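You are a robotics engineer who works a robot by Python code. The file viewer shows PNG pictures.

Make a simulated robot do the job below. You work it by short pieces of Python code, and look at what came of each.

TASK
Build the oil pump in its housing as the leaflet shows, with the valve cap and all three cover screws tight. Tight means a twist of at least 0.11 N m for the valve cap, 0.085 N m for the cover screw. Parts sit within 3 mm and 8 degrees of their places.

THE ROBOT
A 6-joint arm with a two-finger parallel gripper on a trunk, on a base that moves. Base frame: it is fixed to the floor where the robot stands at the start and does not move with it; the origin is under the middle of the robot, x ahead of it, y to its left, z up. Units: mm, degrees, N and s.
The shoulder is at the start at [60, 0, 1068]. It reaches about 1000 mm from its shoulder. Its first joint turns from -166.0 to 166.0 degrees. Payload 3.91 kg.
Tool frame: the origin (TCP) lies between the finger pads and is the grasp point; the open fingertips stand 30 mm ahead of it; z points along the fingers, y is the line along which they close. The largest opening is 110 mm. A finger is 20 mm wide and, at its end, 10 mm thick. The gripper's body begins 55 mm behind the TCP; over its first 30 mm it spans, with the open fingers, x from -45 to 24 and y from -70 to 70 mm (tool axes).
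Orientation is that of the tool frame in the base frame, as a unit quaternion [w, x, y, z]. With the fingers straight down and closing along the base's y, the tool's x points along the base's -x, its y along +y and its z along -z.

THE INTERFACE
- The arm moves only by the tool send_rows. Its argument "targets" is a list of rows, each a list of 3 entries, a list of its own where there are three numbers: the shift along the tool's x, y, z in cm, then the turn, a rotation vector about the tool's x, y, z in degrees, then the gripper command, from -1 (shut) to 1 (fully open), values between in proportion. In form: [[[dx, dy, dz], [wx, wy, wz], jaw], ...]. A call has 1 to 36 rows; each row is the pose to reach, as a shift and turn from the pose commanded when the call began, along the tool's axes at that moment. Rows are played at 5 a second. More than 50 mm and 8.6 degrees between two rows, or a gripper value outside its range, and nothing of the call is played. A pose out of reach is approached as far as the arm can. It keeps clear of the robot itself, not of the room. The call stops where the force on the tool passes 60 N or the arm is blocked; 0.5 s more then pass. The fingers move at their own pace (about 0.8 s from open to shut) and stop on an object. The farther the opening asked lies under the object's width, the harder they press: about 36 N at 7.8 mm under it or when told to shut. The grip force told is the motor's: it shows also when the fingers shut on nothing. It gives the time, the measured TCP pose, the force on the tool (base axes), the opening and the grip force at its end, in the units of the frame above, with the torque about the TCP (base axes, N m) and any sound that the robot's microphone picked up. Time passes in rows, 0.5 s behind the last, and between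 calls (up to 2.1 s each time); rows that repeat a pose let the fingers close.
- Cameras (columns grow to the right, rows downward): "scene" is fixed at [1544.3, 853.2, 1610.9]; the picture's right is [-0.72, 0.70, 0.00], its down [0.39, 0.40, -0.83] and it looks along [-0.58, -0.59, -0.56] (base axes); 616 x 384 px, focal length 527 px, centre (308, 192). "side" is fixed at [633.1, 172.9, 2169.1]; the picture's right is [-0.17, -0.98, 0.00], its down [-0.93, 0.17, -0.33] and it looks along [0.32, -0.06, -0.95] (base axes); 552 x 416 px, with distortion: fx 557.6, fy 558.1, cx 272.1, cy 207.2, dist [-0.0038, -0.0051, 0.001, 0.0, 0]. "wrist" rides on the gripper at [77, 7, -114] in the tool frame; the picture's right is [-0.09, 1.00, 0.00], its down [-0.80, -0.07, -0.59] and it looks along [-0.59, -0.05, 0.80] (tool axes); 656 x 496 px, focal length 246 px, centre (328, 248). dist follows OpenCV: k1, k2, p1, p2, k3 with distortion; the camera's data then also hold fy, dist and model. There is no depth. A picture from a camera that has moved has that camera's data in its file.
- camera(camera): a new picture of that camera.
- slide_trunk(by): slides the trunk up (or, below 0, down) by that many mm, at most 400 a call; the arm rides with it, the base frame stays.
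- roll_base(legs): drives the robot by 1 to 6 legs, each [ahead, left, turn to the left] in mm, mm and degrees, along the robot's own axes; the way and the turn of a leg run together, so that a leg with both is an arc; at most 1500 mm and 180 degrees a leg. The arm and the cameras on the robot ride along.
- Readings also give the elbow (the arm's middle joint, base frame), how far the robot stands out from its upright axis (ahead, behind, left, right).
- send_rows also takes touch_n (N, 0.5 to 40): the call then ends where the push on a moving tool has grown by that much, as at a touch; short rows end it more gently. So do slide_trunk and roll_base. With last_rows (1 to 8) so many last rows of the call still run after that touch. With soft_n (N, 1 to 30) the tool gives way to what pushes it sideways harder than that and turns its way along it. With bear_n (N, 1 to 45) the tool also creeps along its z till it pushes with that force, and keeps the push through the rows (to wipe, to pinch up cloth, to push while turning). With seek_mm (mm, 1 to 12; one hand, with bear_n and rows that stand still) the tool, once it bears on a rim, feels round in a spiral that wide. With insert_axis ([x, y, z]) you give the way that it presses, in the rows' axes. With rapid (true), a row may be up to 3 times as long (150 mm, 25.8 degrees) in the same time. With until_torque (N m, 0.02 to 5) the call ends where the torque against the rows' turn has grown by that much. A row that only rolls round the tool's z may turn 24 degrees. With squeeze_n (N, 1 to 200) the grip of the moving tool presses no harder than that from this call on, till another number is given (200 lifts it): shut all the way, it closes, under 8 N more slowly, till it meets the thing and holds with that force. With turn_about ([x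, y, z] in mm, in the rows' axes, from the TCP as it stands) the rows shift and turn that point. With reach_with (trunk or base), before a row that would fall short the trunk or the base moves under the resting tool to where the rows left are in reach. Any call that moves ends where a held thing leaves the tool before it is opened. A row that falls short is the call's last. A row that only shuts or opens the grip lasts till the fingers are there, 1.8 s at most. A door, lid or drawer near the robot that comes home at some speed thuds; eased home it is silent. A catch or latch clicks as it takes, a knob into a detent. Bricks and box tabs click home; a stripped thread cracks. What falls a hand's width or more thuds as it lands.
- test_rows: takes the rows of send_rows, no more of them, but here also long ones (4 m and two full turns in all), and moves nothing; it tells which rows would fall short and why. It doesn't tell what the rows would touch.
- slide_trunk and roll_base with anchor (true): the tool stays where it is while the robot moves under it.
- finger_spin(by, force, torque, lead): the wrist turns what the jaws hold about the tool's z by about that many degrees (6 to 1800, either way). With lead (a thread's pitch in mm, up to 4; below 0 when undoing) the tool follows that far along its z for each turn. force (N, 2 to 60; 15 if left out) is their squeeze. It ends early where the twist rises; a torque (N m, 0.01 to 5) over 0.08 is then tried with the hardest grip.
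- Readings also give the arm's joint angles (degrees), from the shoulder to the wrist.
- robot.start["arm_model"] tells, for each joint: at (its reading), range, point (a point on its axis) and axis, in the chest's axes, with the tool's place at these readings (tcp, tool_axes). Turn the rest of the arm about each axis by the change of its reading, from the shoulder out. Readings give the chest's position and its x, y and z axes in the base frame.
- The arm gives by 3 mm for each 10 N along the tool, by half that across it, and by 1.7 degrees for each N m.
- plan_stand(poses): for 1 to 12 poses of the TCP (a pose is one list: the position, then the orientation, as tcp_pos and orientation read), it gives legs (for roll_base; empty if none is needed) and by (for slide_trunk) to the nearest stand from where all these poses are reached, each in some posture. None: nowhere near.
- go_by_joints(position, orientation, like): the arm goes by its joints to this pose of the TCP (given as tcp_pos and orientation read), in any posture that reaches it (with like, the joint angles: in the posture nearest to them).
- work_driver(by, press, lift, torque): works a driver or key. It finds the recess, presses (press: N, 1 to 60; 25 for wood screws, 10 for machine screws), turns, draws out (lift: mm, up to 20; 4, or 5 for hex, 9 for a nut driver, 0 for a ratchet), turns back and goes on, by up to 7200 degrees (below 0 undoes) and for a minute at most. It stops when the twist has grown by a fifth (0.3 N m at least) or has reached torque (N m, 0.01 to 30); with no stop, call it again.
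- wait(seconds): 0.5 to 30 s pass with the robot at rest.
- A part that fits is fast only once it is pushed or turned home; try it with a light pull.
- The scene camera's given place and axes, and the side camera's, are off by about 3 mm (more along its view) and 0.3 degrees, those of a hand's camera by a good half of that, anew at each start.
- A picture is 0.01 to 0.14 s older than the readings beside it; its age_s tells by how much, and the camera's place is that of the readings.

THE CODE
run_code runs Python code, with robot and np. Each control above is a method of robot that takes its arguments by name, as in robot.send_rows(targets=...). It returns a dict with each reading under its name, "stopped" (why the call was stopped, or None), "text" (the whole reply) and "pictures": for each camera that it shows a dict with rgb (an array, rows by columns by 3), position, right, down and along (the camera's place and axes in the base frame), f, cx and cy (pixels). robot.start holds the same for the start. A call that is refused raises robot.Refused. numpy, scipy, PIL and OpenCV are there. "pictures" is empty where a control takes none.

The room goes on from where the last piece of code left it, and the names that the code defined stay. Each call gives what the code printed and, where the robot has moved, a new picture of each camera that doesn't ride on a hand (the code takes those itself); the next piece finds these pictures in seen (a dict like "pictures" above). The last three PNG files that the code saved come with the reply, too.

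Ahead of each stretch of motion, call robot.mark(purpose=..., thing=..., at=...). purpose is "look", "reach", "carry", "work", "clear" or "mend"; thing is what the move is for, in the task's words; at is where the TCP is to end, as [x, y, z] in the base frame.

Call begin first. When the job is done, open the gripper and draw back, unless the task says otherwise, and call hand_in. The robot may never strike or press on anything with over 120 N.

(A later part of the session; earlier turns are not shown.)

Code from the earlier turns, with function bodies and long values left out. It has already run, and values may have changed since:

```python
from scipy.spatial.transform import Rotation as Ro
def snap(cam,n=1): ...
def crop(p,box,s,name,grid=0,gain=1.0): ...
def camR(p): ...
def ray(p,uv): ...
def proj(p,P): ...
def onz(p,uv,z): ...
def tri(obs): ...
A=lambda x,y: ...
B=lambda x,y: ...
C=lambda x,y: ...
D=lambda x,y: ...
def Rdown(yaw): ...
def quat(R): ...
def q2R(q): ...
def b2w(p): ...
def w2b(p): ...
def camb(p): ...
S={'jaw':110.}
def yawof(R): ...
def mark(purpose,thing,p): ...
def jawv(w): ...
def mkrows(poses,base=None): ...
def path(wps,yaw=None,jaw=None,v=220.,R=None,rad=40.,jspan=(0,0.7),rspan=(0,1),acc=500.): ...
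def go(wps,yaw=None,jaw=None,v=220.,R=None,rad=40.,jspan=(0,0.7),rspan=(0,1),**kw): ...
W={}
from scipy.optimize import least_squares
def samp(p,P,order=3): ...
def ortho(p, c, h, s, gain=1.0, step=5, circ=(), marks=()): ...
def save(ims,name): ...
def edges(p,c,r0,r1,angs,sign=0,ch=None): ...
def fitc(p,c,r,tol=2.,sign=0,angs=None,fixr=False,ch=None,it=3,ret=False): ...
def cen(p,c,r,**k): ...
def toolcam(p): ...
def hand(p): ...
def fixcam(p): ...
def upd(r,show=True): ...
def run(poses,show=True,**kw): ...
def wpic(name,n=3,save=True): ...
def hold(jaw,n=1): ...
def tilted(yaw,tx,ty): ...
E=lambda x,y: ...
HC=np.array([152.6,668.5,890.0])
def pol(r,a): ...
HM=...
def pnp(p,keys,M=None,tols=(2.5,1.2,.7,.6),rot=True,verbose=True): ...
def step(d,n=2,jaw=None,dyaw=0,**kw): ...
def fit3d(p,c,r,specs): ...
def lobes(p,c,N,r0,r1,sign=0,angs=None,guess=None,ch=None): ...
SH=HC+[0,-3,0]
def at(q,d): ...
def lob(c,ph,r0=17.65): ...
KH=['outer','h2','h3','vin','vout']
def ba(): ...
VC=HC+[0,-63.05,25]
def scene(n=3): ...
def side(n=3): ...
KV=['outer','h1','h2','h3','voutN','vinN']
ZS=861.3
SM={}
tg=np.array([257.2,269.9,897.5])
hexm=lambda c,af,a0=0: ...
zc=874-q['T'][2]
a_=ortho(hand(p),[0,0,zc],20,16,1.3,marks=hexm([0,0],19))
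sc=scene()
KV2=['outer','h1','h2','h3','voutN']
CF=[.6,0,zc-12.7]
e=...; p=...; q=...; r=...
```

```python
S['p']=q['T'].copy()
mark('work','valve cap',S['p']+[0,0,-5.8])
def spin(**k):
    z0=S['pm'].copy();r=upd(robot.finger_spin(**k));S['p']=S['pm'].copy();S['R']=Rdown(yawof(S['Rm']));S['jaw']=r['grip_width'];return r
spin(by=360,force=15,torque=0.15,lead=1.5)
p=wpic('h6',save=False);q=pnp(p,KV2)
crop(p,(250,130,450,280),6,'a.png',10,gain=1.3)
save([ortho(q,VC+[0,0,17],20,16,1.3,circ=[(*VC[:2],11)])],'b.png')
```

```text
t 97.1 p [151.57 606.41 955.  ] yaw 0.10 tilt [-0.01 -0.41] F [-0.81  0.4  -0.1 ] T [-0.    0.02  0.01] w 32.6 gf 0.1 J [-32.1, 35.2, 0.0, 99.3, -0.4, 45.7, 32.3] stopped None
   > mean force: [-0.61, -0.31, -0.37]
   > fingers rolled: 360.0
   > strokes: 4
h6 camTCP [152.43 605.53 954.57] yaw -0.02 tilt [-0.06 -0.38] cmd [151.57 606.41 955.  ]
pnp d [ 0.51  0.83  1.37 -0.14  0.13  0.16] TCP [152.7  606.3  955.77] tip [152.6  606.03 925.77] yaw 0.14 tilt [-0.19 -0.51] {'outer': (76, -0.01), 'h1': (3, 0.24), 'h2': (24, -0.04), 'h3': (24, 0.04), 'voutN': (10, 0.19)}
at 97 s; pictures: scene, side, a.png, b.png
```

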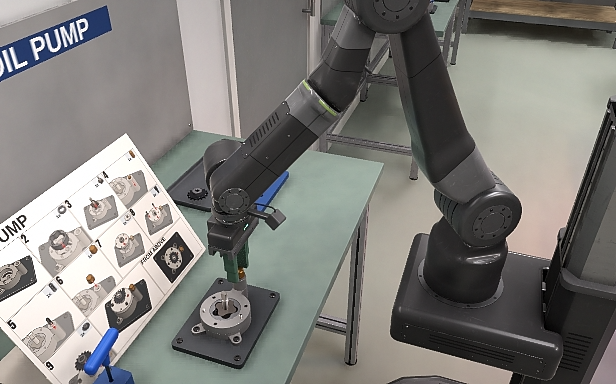

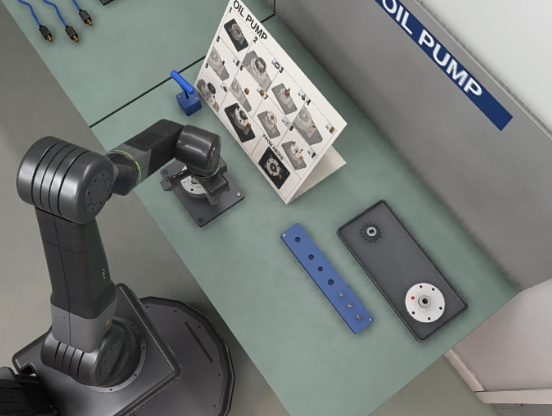

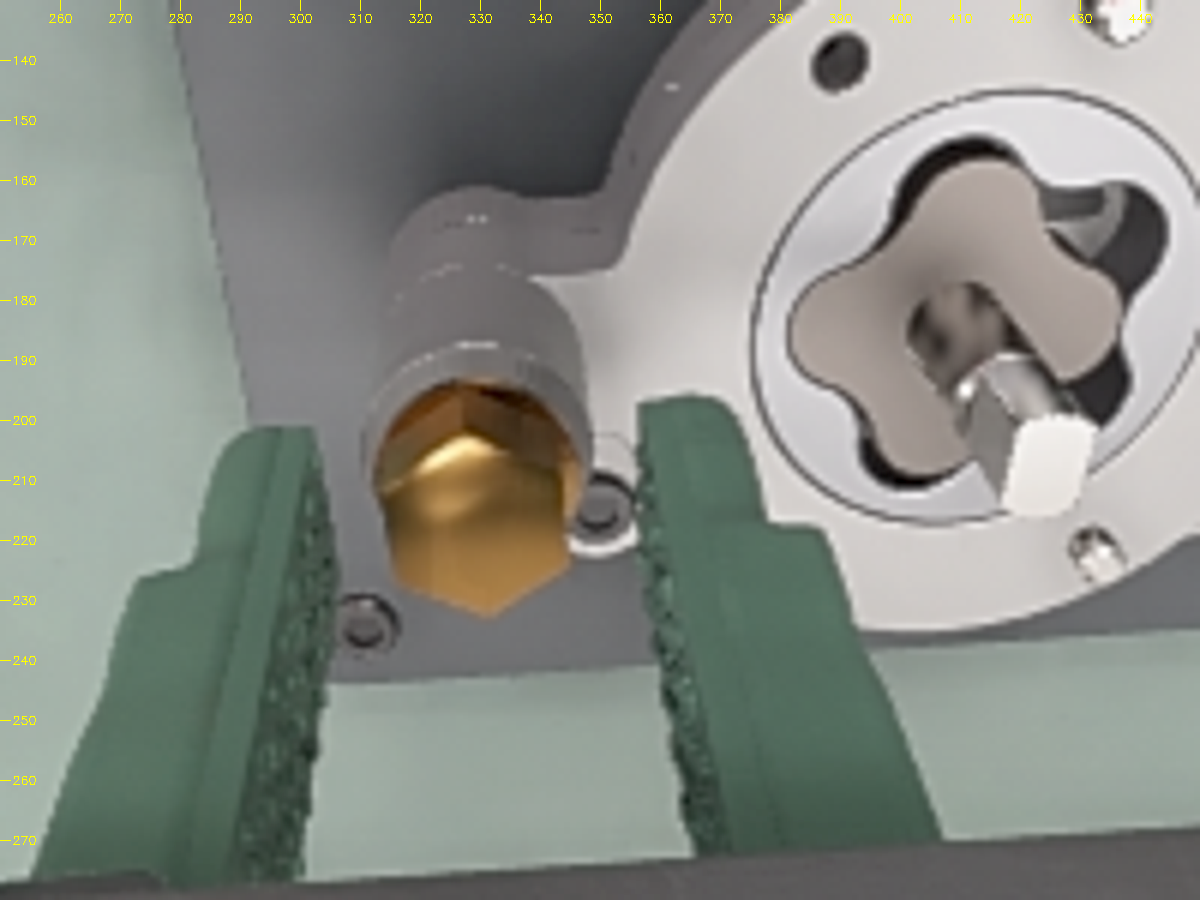

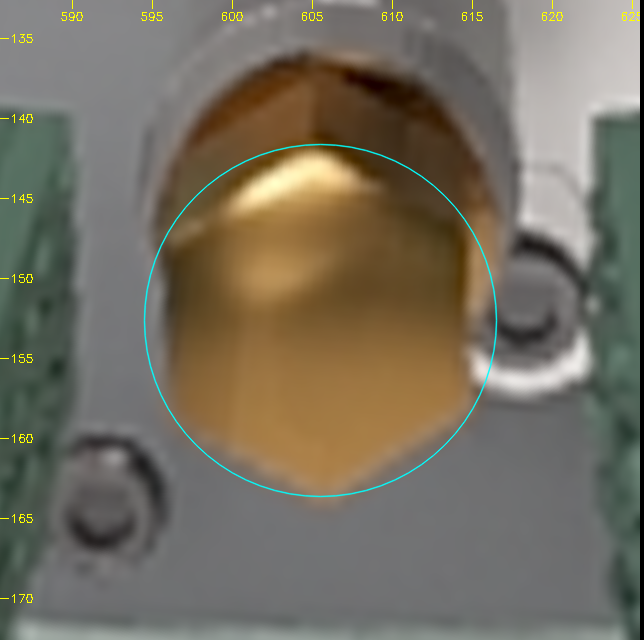

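```python
spin(by=1260,force=15,torque=0.16,lead=1.5)
p=wpic('h7',save=False);q=pnp(p,KV2)
crop(p,(200,100,480,280),5,'a.png',10,gain=1.3)
save([ortho(q,VC+[0,0,12.7],20,16,1.3,circ=[(*VC[:2],11)]),ortho(q,VC,20,16,1.3,circ=[(*VC[:2],11.3),(*VC[:2],13.4)])],'b.png')
```

```text
t 140.7 p [151.17 607.17 953.3 ] yaw 37.68 tilt [ 0.4  -0.77] F [-0.76 -0.41 -0.3 ] T [0.03 0.02 0.  ] w 33.5 gf 0.1 J [-32.4, 35.3, 0.0, 99.6, -1.2, 45.0, -4.4] stopped the twist at the wrist rose to the torque asked for
   > mean force: [-0.71, -0.6, -0.77]
   > fingers rolled: 919.0
   > strokes: 8
   > stopped: the twist at the wrist rose to the torque asked for
h7 camTCP [151.7  605.64 951.87] yaw 37.72 tilt [ 0.54 -0.76] cmd [151.17 607.17 953.3 ]
pnp d [ 0.68  1.21  1.95 -0.09  0.03  0.02] TCP [152.32 606.69 953.73] tip [152.59 606.25 923.73] yaw 37.74 tilt [ 0.51 -0.85] {'outer': (81, -0.01), 'h1': (23, -0.1), 'h2': (24, -0.1), 'h3': (24, -0.05), 'voutN': (21, 0.05)}
at 141 s; pictures: scene, side, a.png, b.png
```

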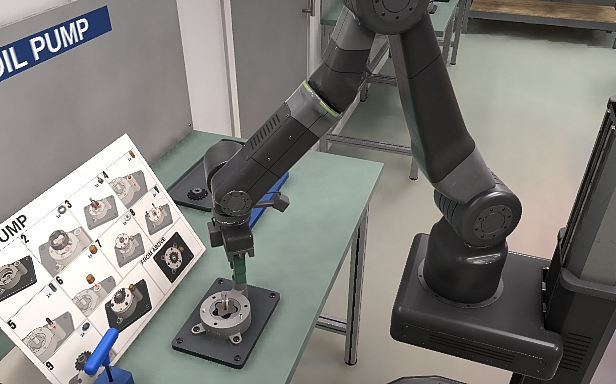

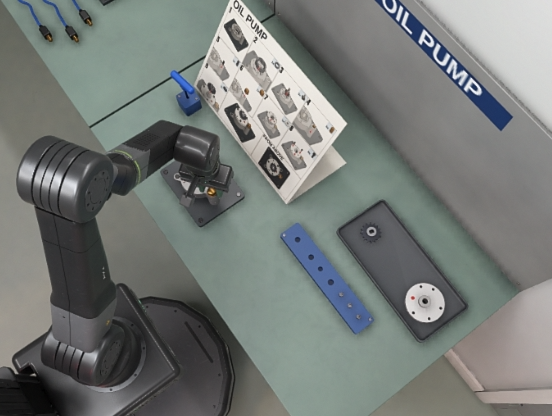

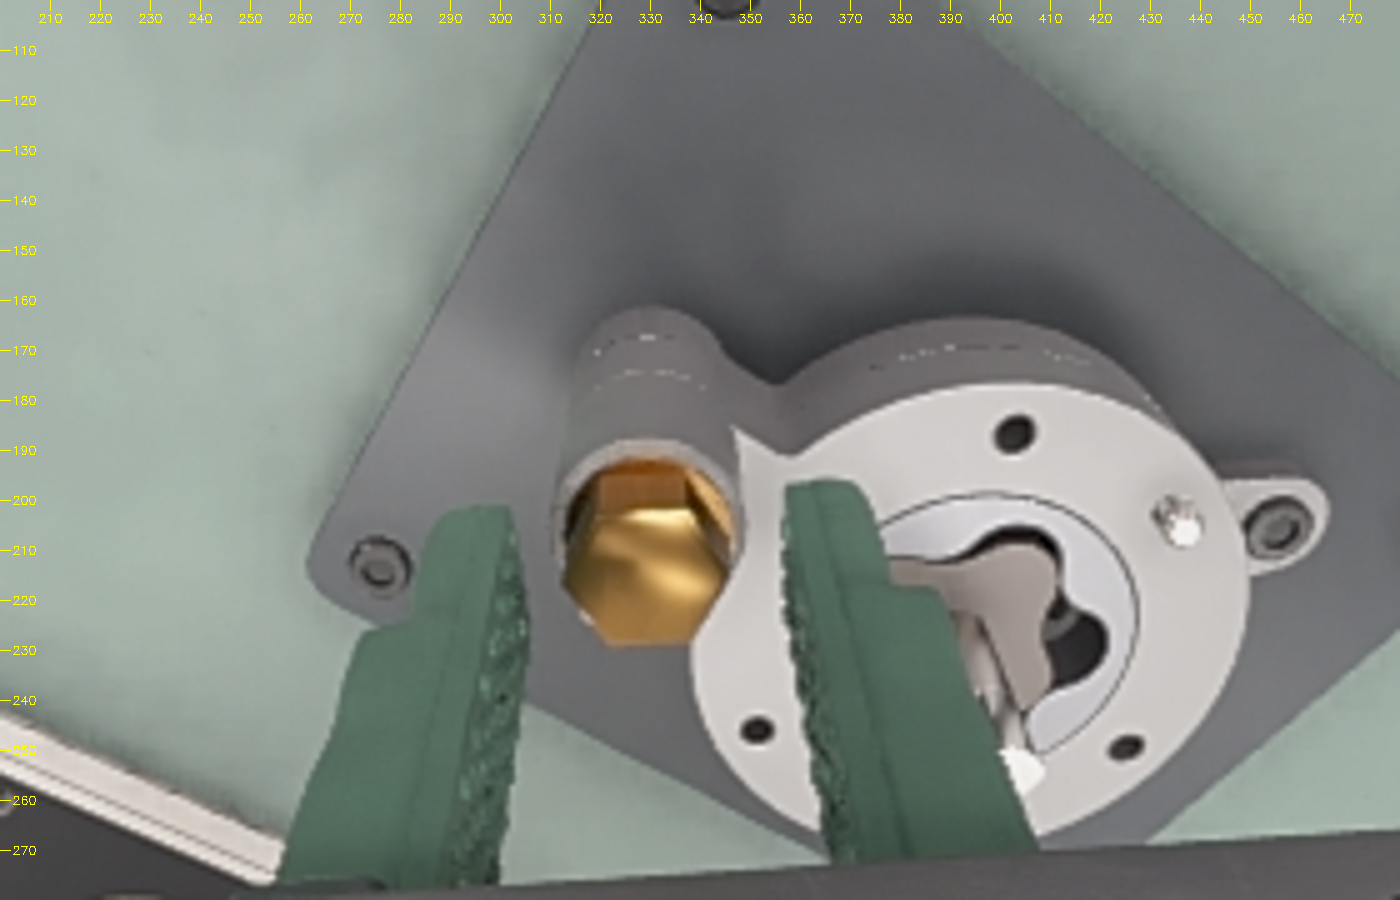

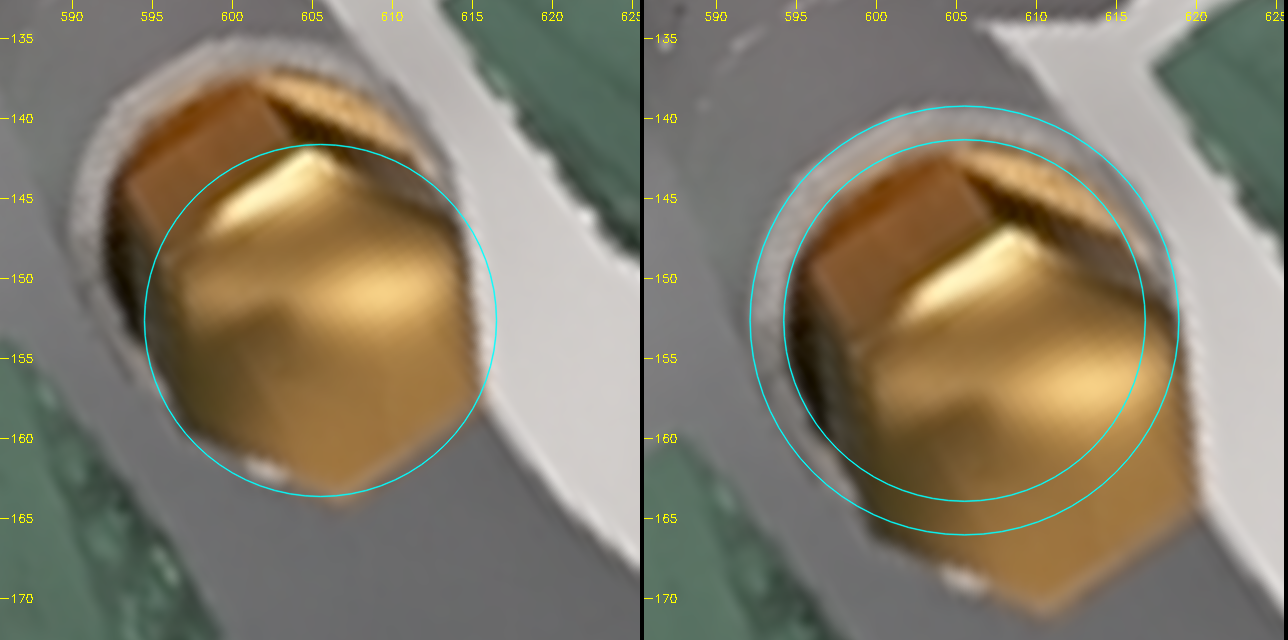

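```python
QH={k:pnp(W[k],ks,verbose=False) for k,ks in dict(b1=['outer','pocket','h2','h3','vin','vout'],b6=['outer','h1','h2','h3','vin','vout'],d1=KH,d5=KH,f1=KV,h7=KV2,b3=['outer','h3','vin','vout']).items()}
def mvfit(c,r,sg,an,views):
    c=np.array(c,float)
    for tol in(2,1,.7):
        ob=[]
        for k in views:
            E_,g=edges(QH[k],c,r-tol,r+tol,an,sg);ok=(g>.3)&(abs(np.hypot(*(E_-c[:2]).T)-r)<tol-.11)
            ob.append((QH[k]['position'],np.c_[E_,np.full(len(E_),c[2])][ok]-QH[k]['position']))
        def res(x): return np.concatenate([np.hypot(*((o+d*((x[2]-o[2])/d[:,2])[:,None])[:,:2]-x[:2]).T)-x[3] for o,d in ob])
        s=least_squares(res,np.r_[c,r],loss='cauchy',f_scale=.2);c=s.x[:3];r=s.x[3]
    print(c-HC,round(r,2),round(np.median(abs(s.fun)),3),len(s.fun));return (c,r,sg,an)
save([ortho(QH['b1'],[152.6,661,861.2],95,4.5,step=10),ortho(QH['d1'],[152.6,661,861.2],95,4.5,step=10)],'a.png')
S['p']=q['T'].copy()
mark('clear','valve cap',S['p']+[0,0,24])
go([S['p']+[0,0,24]],jaw=42,v=120)
```

```text
t 141.6 p [149.61 605.82 976.1 ] yaw 37.68 tilt [ 0.31 -0.7 ] F [0.  0.  0.2] T [ 0.01  0.02 -0.01] w 42.4 gf 0.0 J [-32.4, 32.6, 0.0, 98.8, -1.1, 48.5, -4.6] stopped None
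at 142 s; pictures: scene, side, a.png
```

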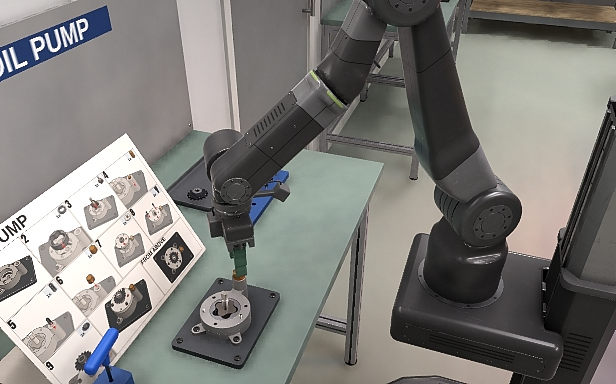

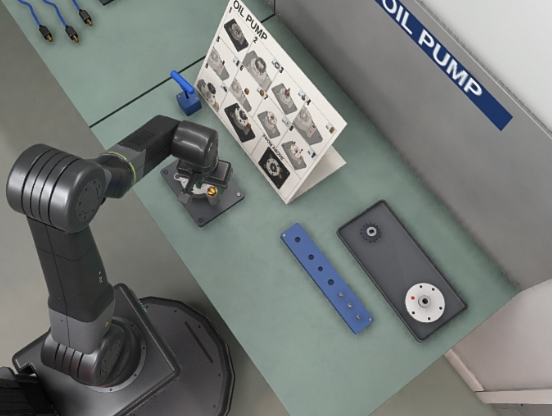

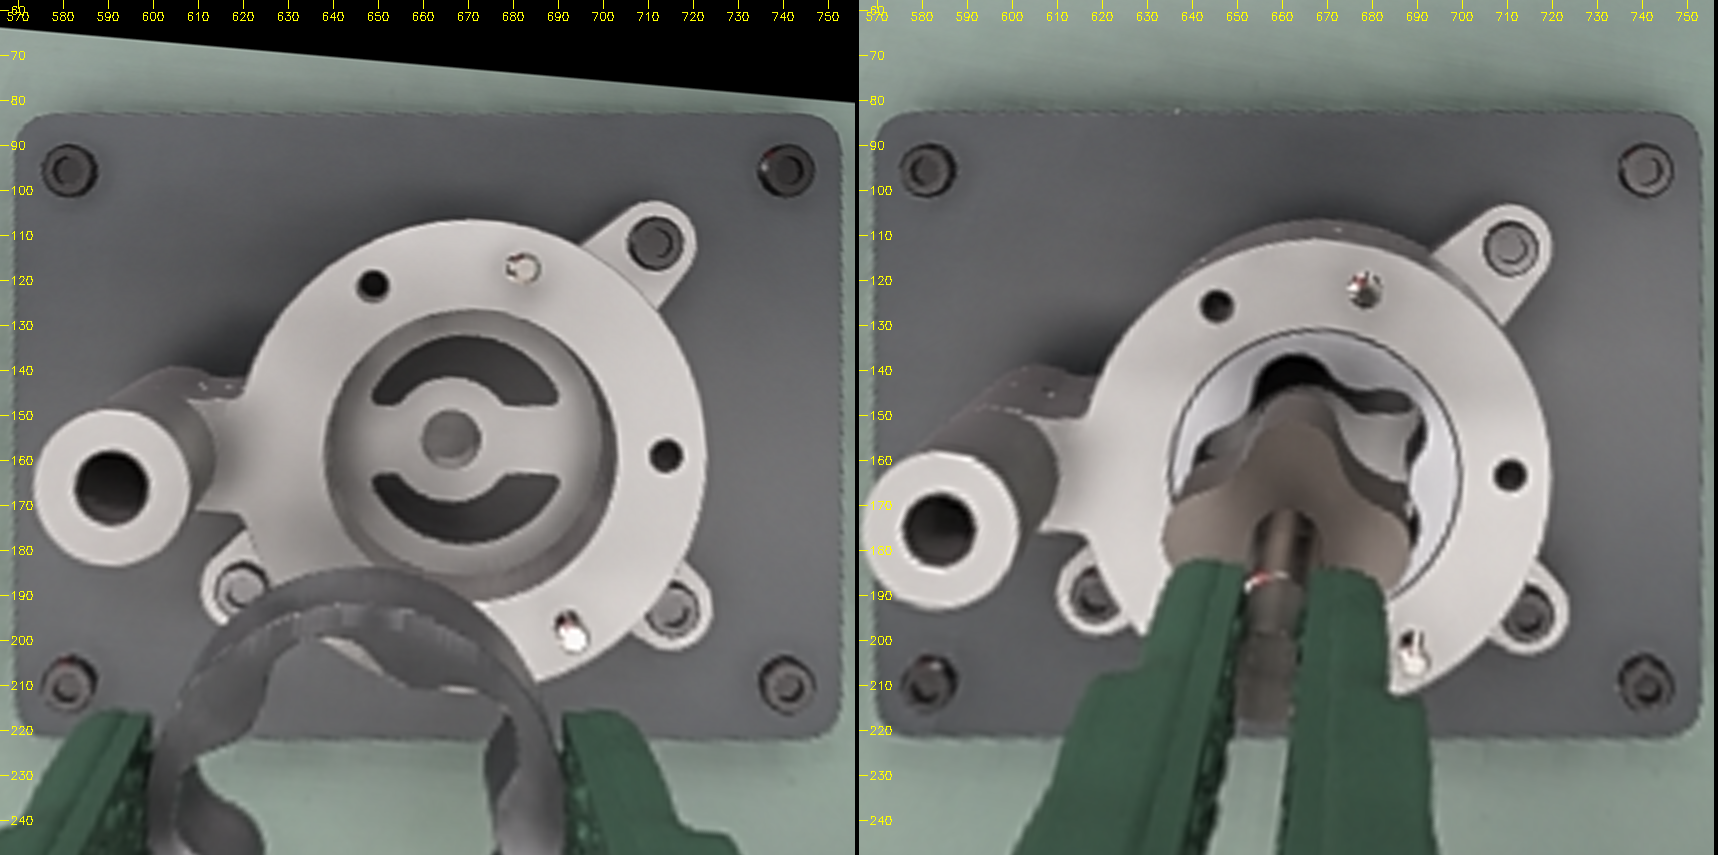

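```python
vs=['b1','b6','d1','d5','f1','h7','b3']
HM['p3']=mvfit([95.6,581.3,861.2],6,1,np.r_[0:360:10],vs)
HM['p2']=mvfit([95.6,740.8,861.2],6,1,np.r_[0:360:10],vs)
HM['p1']=mvfit([209.6,740.8,861.2],6,1,np.r_[0:360:10],['b1','d1','d5','f1'])
HM['p4']=mvfit([209.6,581.3,861.2],6,1,np.r_[0:360:10],['b1','d1','d5','h7'])
HM['lug']=mvfit([111.5,710,867],9,-1,np.r_[60:215:6],vs)
S['R']=tilted(37.68,.35,-.7);S['p']=(S['p']+S['pm'])/2
mark('reach','cover',[403.7,103.8,896])
go([[215,440,1000],[390,122,965],[403.7,103.8,920]],yaw=-137,rad=60,rspan=(.05,.97))
p=wpic('i1')
```

```text
[-57.04 -87.09 -28.63] 6.12 0.149 252
[-57.02  72.48 -29.04] 6.24 0.15 249
[ 56.64  72.   -29.85] 5.55 0.182 125
[ 57.36 -87.26 -31.17] 5.61 0.176 130
[-41.05  41.1  -21.92] 9.12 0.051 182
t 148.2 p [402.2  103.74 920.9 ] yaw -137.15 tilt [0.21 0.28] F [-0.58 -0.27 -1.1 ] T [-0.01  0.    0.01] w 42.4 gf 0.1 J [21.9, 69.8, 0.0, 34.3, 0.3, 75.7, 115.1] stopped None
i1 camTCP [402.1  102.94 921.59] yaw -137.04 tilt [0.14 0.19] cmd [403.7 103.8 920. ]
at 148 s; pictures: scene, side, w.png
```

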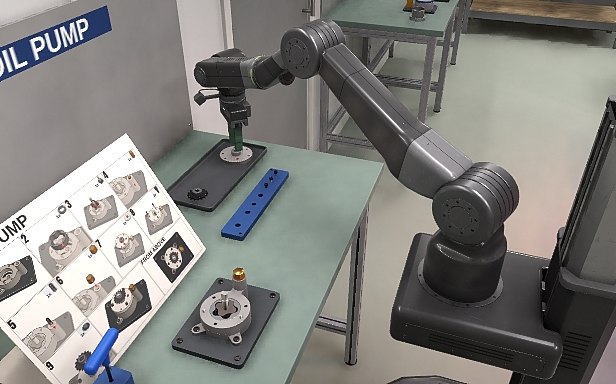

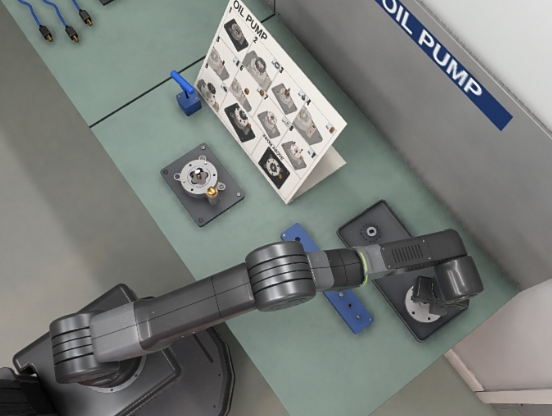

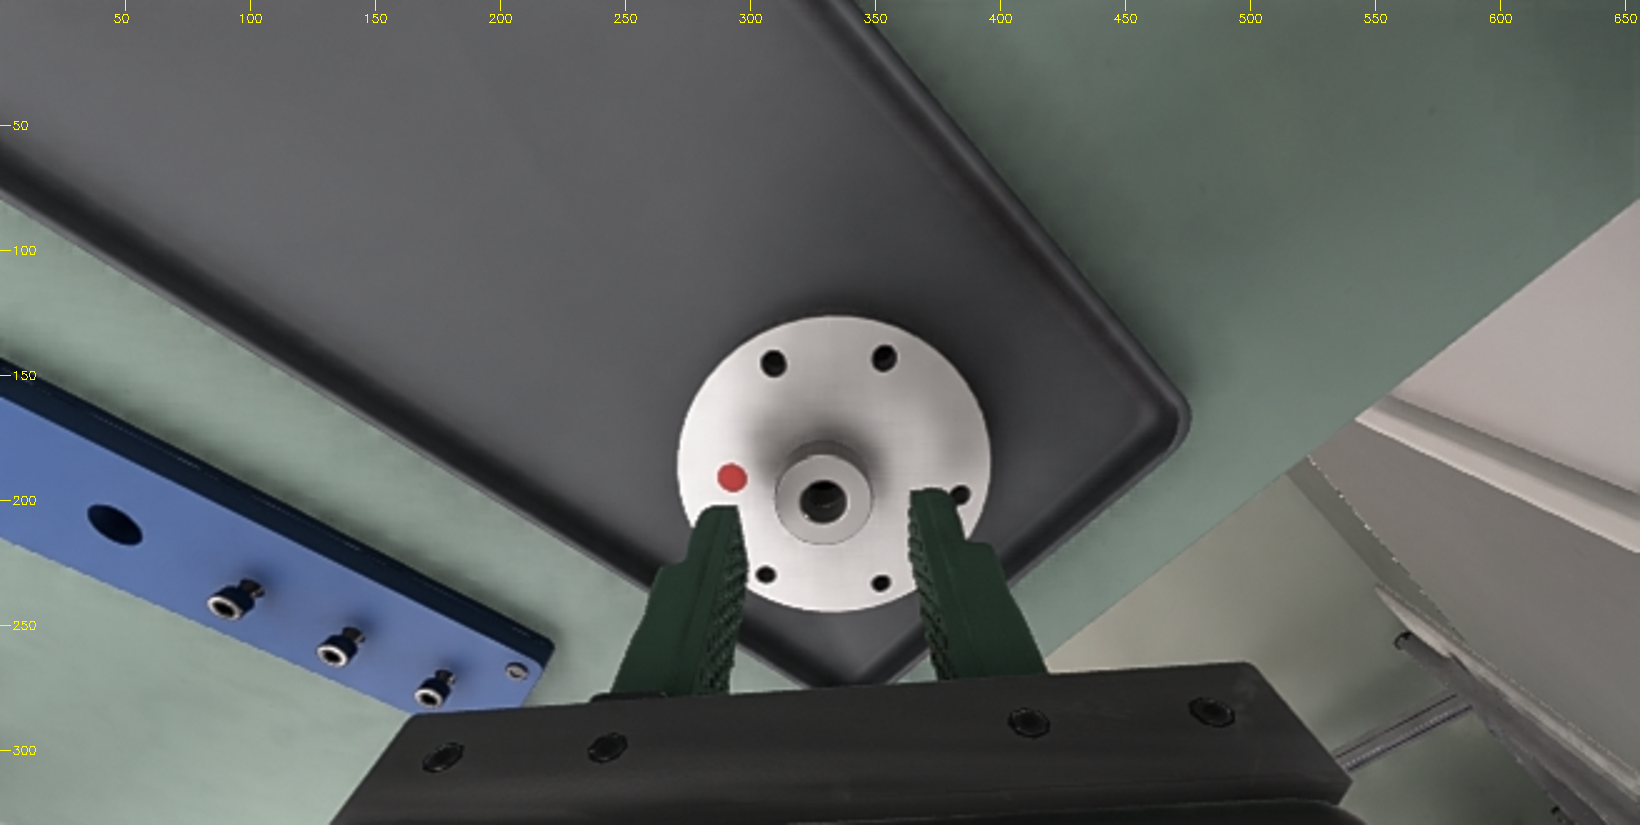

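```python
def fitobj(p,M,c,yaw,tols=(2.5,1.2,.7,.6),tiltsd=3.,verbose=True):
    # M: circles in the object's frame; returns origin and rotation in the camera's world frame
    x=np.r_[np.array(c,float),0,0,yaw]
    def mk(x):
        R=Ro.from_euler('zxy',[x[5],x[3],x[4]],degrees=True).as_matrix();q=dict(p);q['position']=R.T@(p['position']-x[:3]);q['right'],q['down'],q['along']=(R.T@camR(p)).T;return q,R
    for tol in tols:
        q,R=mk(x);D_=[];Cc=[];Rr=[];K=[]
        for k,(c_,r_,sg,an) in M.items():
            E_,g=edges(q,c_,max(r_-tol,.3),r_+tol,an,sg);ok=(g>.4)&(abs(np.hypot(*(E_-c_[:2]).T)-r_)<tol-.11)
            P=np.c_[E_,np.full(len(E_),c_[2])][ok];D_.append((P-q['position'])@camR(q));Cc+=[c_]*ok.sum();Rr+=[r_]*ok.sum();K+=[k]*ok.sum()
        D_=np.vstack(D_);Cc=np.array(Cc);Rr=np.array(Rr);K=np.array(K)
        def res(x):
            q,R=mk(x);d=D_@camR(q).T;P=q['position']+d*((Cc[:,2]-q['position'][2])/d[:,2])[:,None];return np.hypot(*(P-Cc)[:,:2].T)-Rr
        for it in range(6):
            e=res(x);w=1/np.sqrt(1+(e/(tol/2 if it<2 else .12))**2)
            x=least_squares(lambda x:np.r_[res(x)*w/.2,x[3:5]/tiltsd],x).x
    q,R=mk(x);e=res(x)
    if verbose:print('obj',x,{str(k):(int((abs(e[K==k])<.2).sum()),round(float(np.median(e[K==k])),2)) for k in M if (K==k).any()})
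    return x,R,q
CM={'o':(np.zeros(3),46.,-1,np.r_[0:360:4]),'red':(pol(29.75,270),4.4,1,np.r_[0:360:15])}
for a_ in(30,90,165,210,330):CM['h%d'%a_]=(pol(38,a_),3.25,1,np.r_[0:360:15])
x,Rc,qc=fitobj(p,CM,[405.5,101.2,861.8],-147,tiltsd=.1)
for h in(11,12,13):print(h,fitc(qc,[0,-3,h],6.3,2,1),fitc(qc,[0,-3,h],13,1.5,0))
tg=x[:3]+Rc@[0,-3,0]+[0,0,34.2];print(tg)
S['p']=p['T'].copy();S['R']=tilted(-137,.1,.15)
mark('reach','cover',tg)
r=run(path([tg],yaw=-137,jaw=35,v=70)+[(tg,Rdown(-137),0)],squeeze_n=200)
p=wpic('i2');x,Rc,qc=fitobj(hand(p),CM,[0.5,3,-34],-10)
```

```text
obj [ 404.27  101.62  863.93    0.01   -0.04 -146.91] {'o': (75, -0.04), 'red': (23, 0.03), 'h30': (24, -0.05), 'h90': (18, -0.04), 'h165': (24, 0.06), 'h210': (22, 0.15), 'h330': (24, 0.03)}
11 [ 0.41 -3.04  6.65  0.05] [ 0.58 -3.05 13.78  0.15]
12 [-0.07 -3.08  6.61  0.05] [ 0.1  -3.1  13.69  0.15]
13 [-0.54 -3.12  6.56  0.05] [-0.37 -3.15 13.61  0.15]
[402.63 104.13 898.13]
t 150.5 p [403.66 105.8  898.4 ] yaw -137.03 tilt [0.16 0.02] F [-1.93  1.06  2.7 ] T [ 0.05 -0.06  0.04] w 26.9 gf 35.5 J [21.6, 71.3, 0.0, 34.8, 0.1, 73.6, 115.4] stopped None
i2 camTCP [403.1  104.16 898.55] yaw -136.94 tilt [ 0.09 -0.06] cmd [402.63 104.13 898.13]
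obj [  1.05   2.84 -35.63   0.05  -0.01  -9.81] {'o': (71, -0.0), 'red': (9, 0.14), 'h30': (15, -0.01), 'h90': (24, 0.05), 'h165': (22, 0.05), 'h210': (22, 0.12), 'h330': (8, 0.03)}
at 150 s; pictures: scene, side, w.png
```

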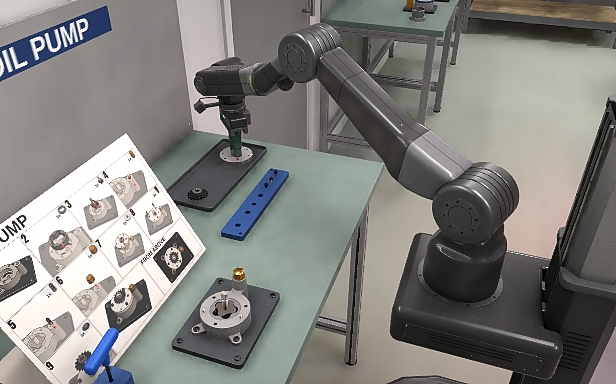

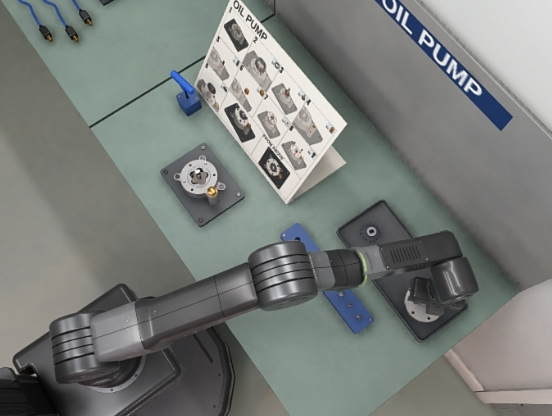

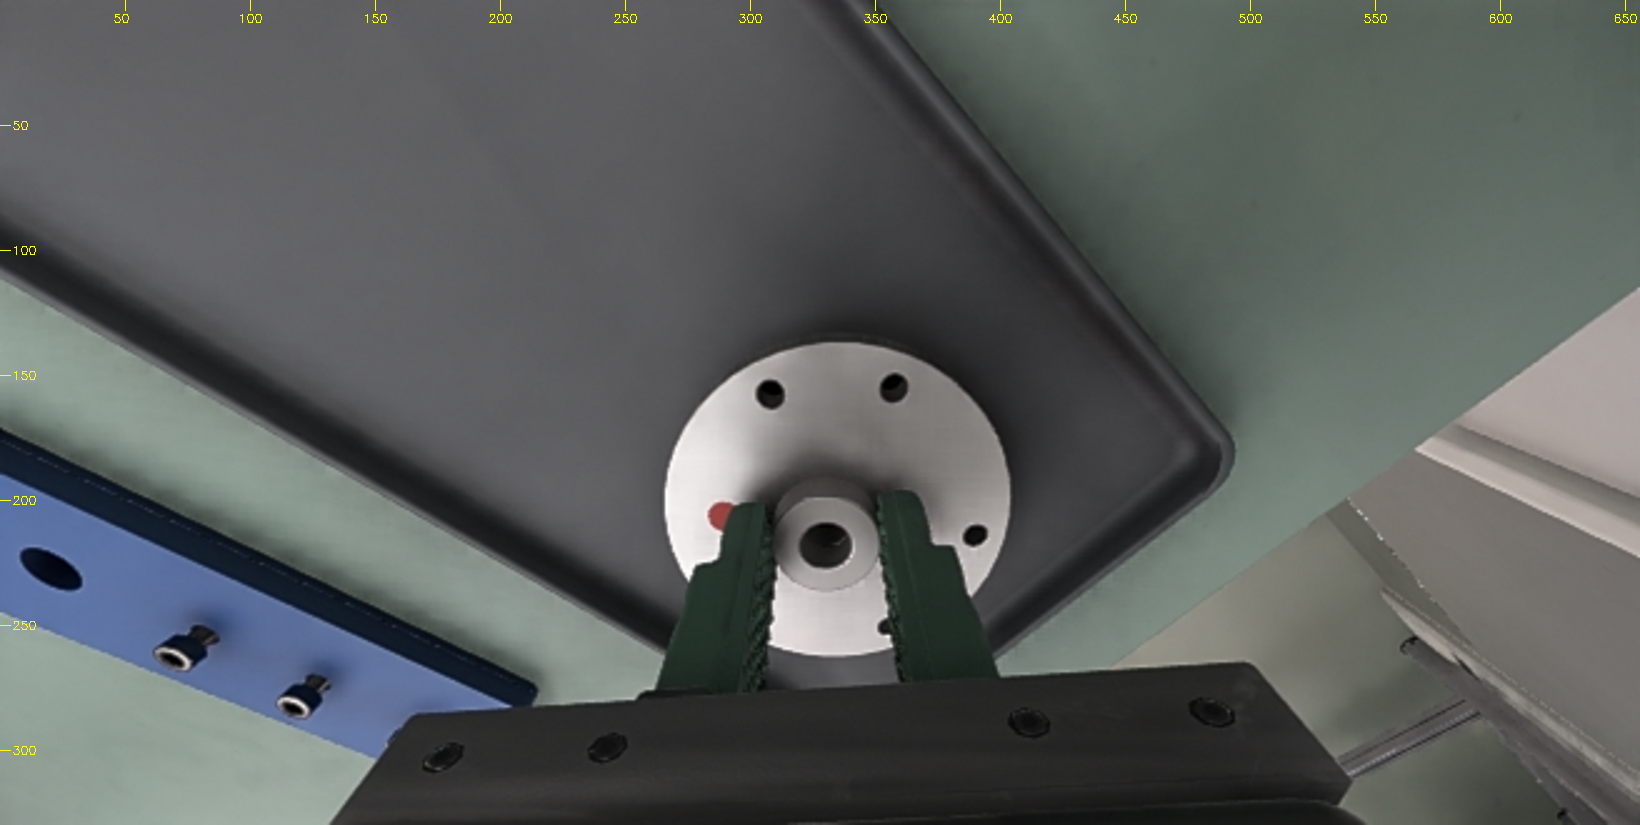

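```python
HY=9.8
off=Ro.from_euler('z',HY,degrees=True).apply(x[:3]);tg=HC-off*[1,1,0]
S['p']=(S['pm']+p['T'])/2
mark('carry','cover',tg+[0,0,45])
go([S['p']+[0,0,75],[215,450,1008],tg+[0,0,116],tg+[0,0,91]],yaw=HY,rad=45,rspan=(.06,.93))
p=wpic('j1');x,Rc,qc=fitobj(hand(p),CM,x[:3],x[5])
def line(p0,p1,sg,n=20):
    p0=np.array(p0,float);p1=np.array(p1,float);d=p1-p0;L=np.linalg.norm(d);nn=np.array([d[1],-d[0],0])/L;R_=1e5
    a=np.degrees(np.arctan2(nn[1],nn[0]));return ((p0+p1)/2-nn*R_,R_,sg,a+np.degrees(np.linspace(-L/2,L/2,n)/R_))
ZP=860.0
LN={'eN':line([83,745,ZP],[83,578,ZP],1,40),'eL':line([92,569.3,ZP],[213,569.3,ZP],1,30),'eR':line([213,753,ZP],[92,753,ZP],1,30),'eF':line([222,578,ZP],[222,745,ZP],1,40)}
for k,(c,r_,sg,an) in LN.items():
    o=[]
    for v in('b1','b6','d1','d5','f1','b3'):
        E_,g=edges(QH[v],c,r_-2,r_+2,an,sg);e=(np.hypot(*(E_-c[:2]).T)-r_)[g>1];o.append((v,len(e),round(float(np.median(e)),2) if len(e) else None))
    print(k,o)
```

```text
t 156.2 p [153.94 664.47 977.5 ] yaw 9.60 tilt [0. 0.] F [ 0.63 -0.31 -1.3 ] T [-0.02  0.02 -0.01] w 26.9 gf 35.8 J [-38.1, 35.3, 0.0, 93.4, 0.1, 51.3, 28.3] stopped None
j1 camTCP [153.99 665.31 977.08] yaw 9.61 tilt [-0.16  0.02] cmd [152.05 665.52 981.  ]
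obj [  1.09   2.85 -35.78   0.04  -0.05  -9.83] {'o': (70, -0.01), 'red': (9, 0.15), 'h30': (16, -0.04), 'h90': (24, 0.06), 'h165': (17, 0.1), 'h210': (13, 0.17), 'h330': (7, 0.12)}
eN [('b1', 28, 0.45), ('b6', 23, 1.05), ('d1', 11, 0.85), ('d5', 9, 0.75), ('f1', 19, 0.95), ('b3', 21, 0.95)]
eL [('b1', 28, 0.73), ('b6', 23, 0.7), ('d1', 25, 0.55), ('d5', 25, 0.7), ('f1', 18, 0.98), ('b3', 25, 0.6)]
eR [('b1', 30, 0.85), ('b6', 29, 0.85), ('d1', 25, 0.9), ('d5', 25, 0.8), ('f1', 30, 0.65), ('b3', 30, 0.9)]
eF [('b1', 18, 0.78), ('b6', 26, 0.53), ('d1', 21, 0.55), ('d5', 22, 0.55), ('f1', 29, 0.55), ('b3', 20, 0.53)]
at 156 s; pictures: scene, side, w.png
```

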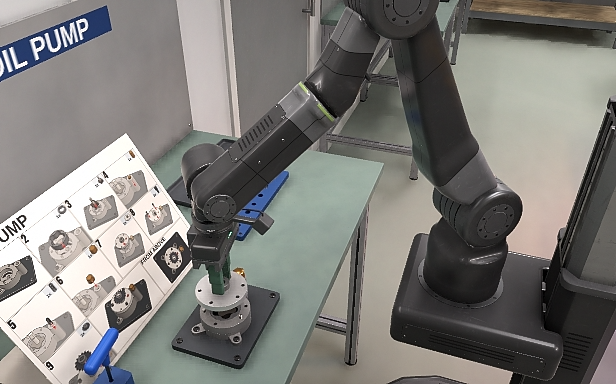

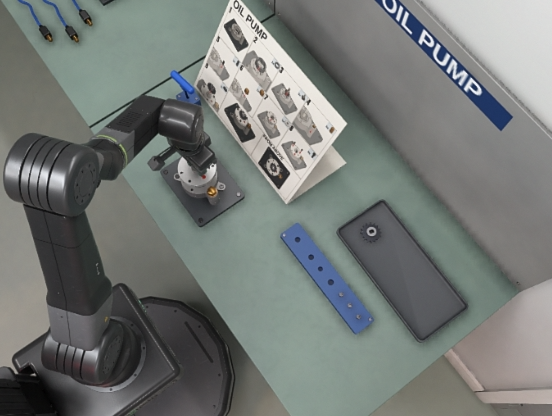

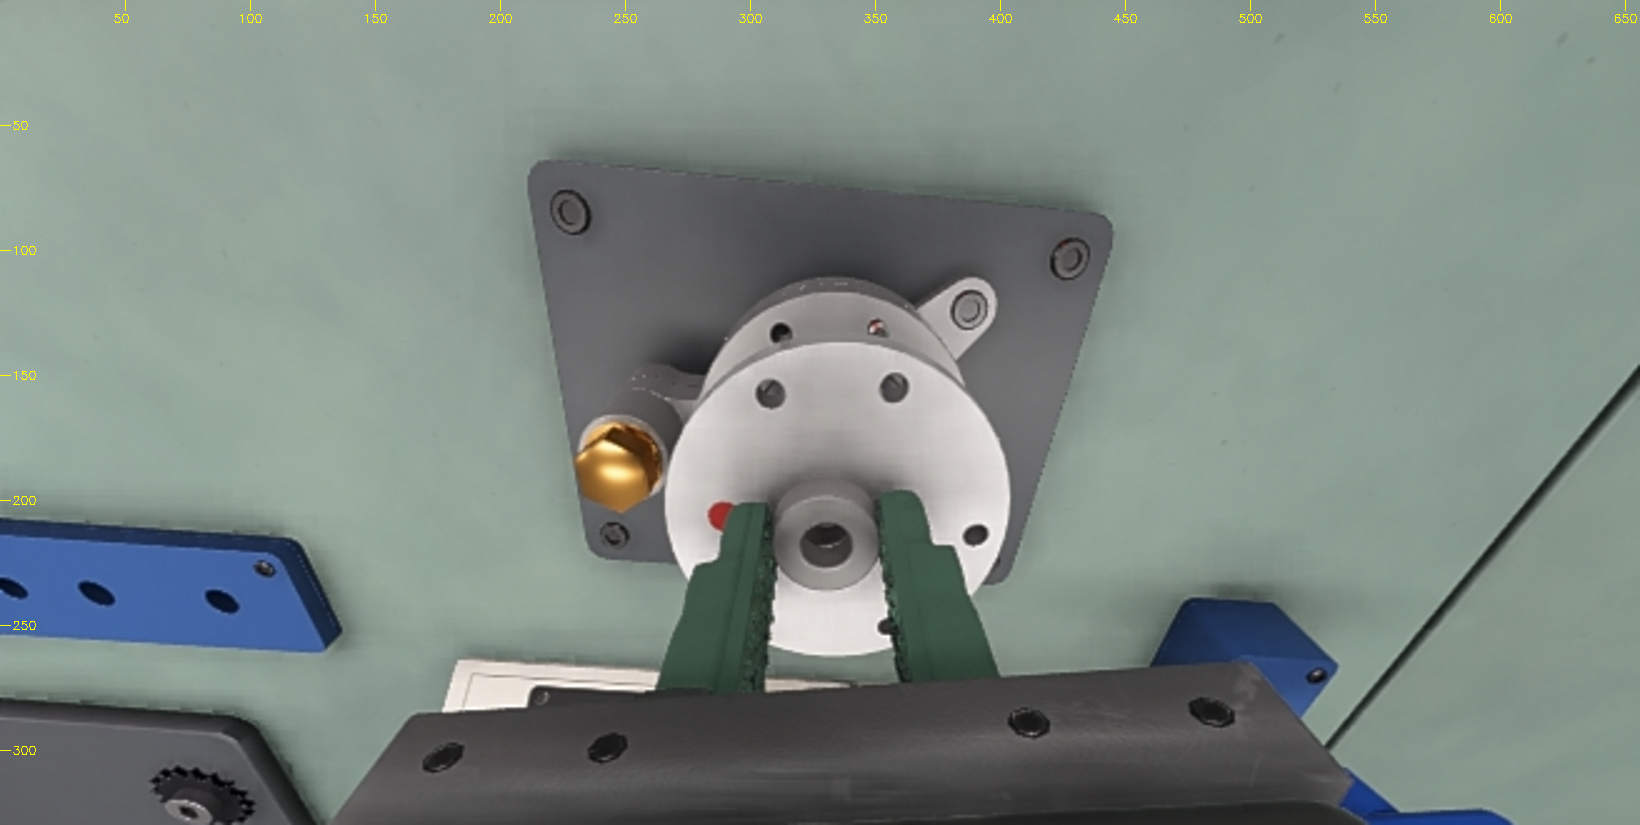

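```python
for k,d in dict(eN=.9,eL=.68,eR=.85,eF=.55).items():
    c,r_,sg,an=LN[k];HM[k]=(c,r_+d,sg,an)
HM['outerN']=(HC,45.93,-1,np.r_[135:240:3])
KC=['eN','eL','eR','p2','p3','lug']
for v in('d1','b6','b3'):
    print(v,pnp(W[v],KC,verbose=False)['T']-QH[v]['T'])
def coverpose(name,keys):
    global x
    p=W[name];q=pnp(p,keys);x,Rc,qc=fitobj(hand(p),CM,x[:3],x[5],verbose=False)
    Rw=q['H']@Rc;c=at(q,x[:3])
    print('in hand',x,'| hub bottom',c+Rw@[0,-3,-10]-SH,'yaw %.2f'%np.degrees(np.arctan2(Rw[1,0],Rw[0,0])),'tilt',np.degrees(Rw[:2,2]))
    return q,c+Rw@[0,-3,-10]-SH,np.degrees(np.arctan2(Rw[1,0],Rw[0,0]))
q,e,ey=coverpose('j1',KC);q,e,ey=coverpose('j1',KC+['outerN','voutN'])
qq=pnp(W['h6'],KV2,verbose=False)
save([ortho(qq,SH+[0,0,39],12,25,circ=[(*SH[:2],5.8)]),ortho(QH['d5'],SH+[0,0,39],12,25,circ=[(*SH[:2],5.8)])],'a.png')
```

```text
d1 [-0.07 -0.11  0.09]
b6 [-0.06 -0.04  0.06]
b3 [-0.13 -0.04 -0.02]
pnp d [ 0.29  0.16  0.89  0.04 -0.12  0.03] TCP [154.51 665.59 978.14] tip [154.48 665.62 948.14] yaw 9.63 tilt [-0.04  0.06] {'eN': (25, -0.05), 'eL': (27, -0.01), 'eR': (29, -0.04), 'p2': (20, 0.07), 'p3': (33, 0.05), 'lug': (26, 0.02)}
in hand [  1.09   2.85 -35.78   0.04  -0.05  -9.83] | hub bottom [ 2.46  0.13 42.36] yaw -0.20 tilt [ 0.  -0.1]
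pnp d [ 0.51  0.19  1.06  0.03 -0.06  0.05] TCP [154.61 665.62 978.23] tip [154.56 665.64 948.23] yaw 9.66 tilt [-0.1   0.04] {'eN': (22, -0.04), 'eL': (28, 0.01), 'eR': (27, -0.03), 'p2': (22, 0.08), 'p3': (28, 0.04), 'lug': (26, 0.06), 'outerN': (28, -0.05), 'voutN': (26, 0.05)}
in hand [  1.09   2.86 -35.78   0.04  -0.06  -9.83] | hub bottom [ 2.53  0.16 42.44] yaw -0.18 tilt [ 0.05 -0.09]
at 156 s; pictures: a.png
```

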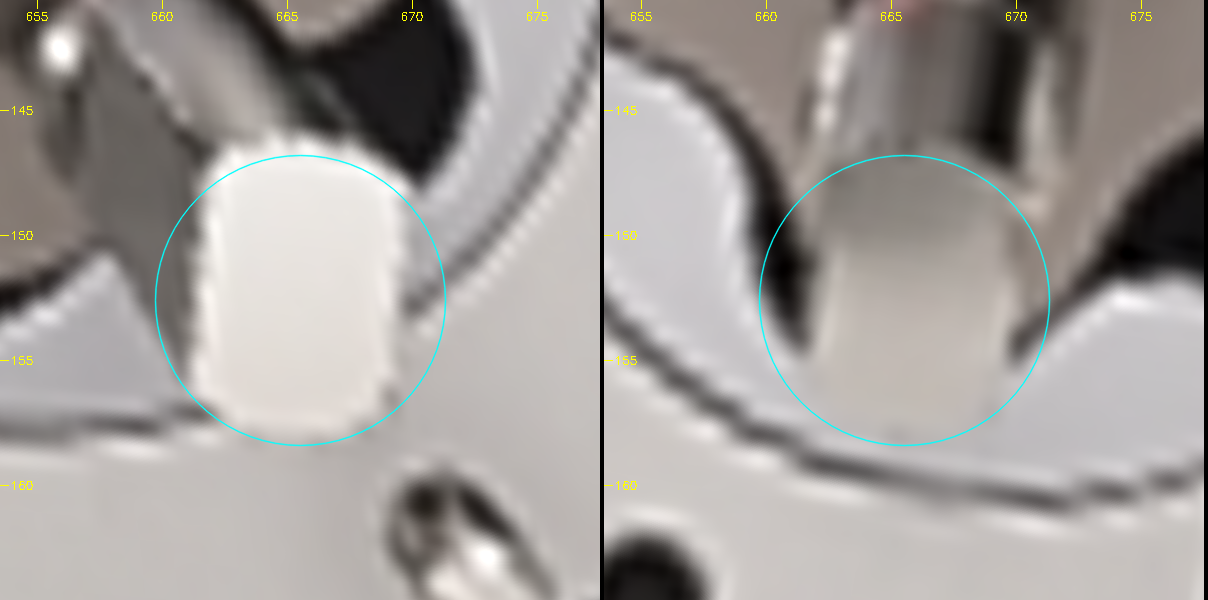

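```python
S['p']=q['T'].copy()
step([-2.7,-.1,-1.5],n=2,dyaw=.2)
wpic('j2',save=False);q,e,ey=coverpose('j2',KC+['outerN','voutN'])
if np.hypot(e[0]+.3,e[1])<.9:
    S['p']=q['T'].copy();b=S['p']-[(e[0]+.2)*.7,e[1]*.7,0];D_=e[2]-8.5
    r=run([(b+[0,0,-d],S['R'],0) for d in(1,2.5,5,9,13,17,21,25,29,D_)],touch_n=5)
    wpic('j3');q,e,ey=coverpose('j3',KC+['voutN'])
```

```text
t 156.9 p [151.48 665.13 976.  ] yaw 9.60 tilt [0. 0.] F [ 0.54 -0.04 -1.9 ] T [-0.02 -0.    0.01] w 26.9 gf 36.1 J [-38.2, 35.2, 0.0, 93.8, 0.1, 50.9, 28.5] stopped None
j2 camTCP [151.32 666.27 974.15] yaw 9.65 tilt [-0.04  0.02] cmd [151.91 665.52 976.73]
pnp d [ 0.9  -0.86  2.85 -0.03 -0.01  0.05] TCP [152.22 665.42 977.  ] tip [152.21 665.42 947.  ] yaw 9.70 tilt [-0.03 -0.  ] {'eN': (23, 0.01), 'eL': (29, 0.01), 'eR': (26, 0.01), 'p2': (23, 0.07), 'p3': (28, 0.07), 'lug': (26, 0.01), 'outerN': (29, -0.06), 'voutN': (27, 0.07)}
in hand [  1.07   2.84 -35.72   0.1   -0.01  -9.79] | hub bottom [ 0.17 -0.09 41.27] yaw -0.09 tilt [ 0.04 -0.09]
t 159.4 p [151.43 666.39 944.1 ] yaw 9.60 tilt [-0.02 -0.16] F [-0.04 -0.98 -1.2 ] T [-0.06  0.03 -0.02] w 26.9 gf 36.1 J [-38.4, 38.7, 0.0, 95.0, 0.1, 46.3, 28.7] stopped None
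j3 camTCP [151.77 665.61 943.77] yaw 9.67 tilt [-0.24 -0.06] cmd [151.96 665.49 944.23]
pnp d [ 0.14  0.46  0.74  0.07 -0.06  0.03] TCP [152.03 666.25 944.61] tip [151.93 666.26 914.61] yaw 9.71 tilt [-0.18  0.01] {'eN': (28, 0.02), 'eL': (19, 0.0), 'eR': (25, -0.04), 'p2': (17, 0.06), 'p3': (25, 0.05), 'lug': (26, -0.03), 'voutN': (29, 0.01)}
in hand [  1.08   2.85 -35.76   0.09  -0.04  -9.82] | hub bottom [-0.13  0.77  8.84] yaw -0.11 tilt [ 0.15 -0.1 ]
at 159 s; pictures: scene, side, w.png
```

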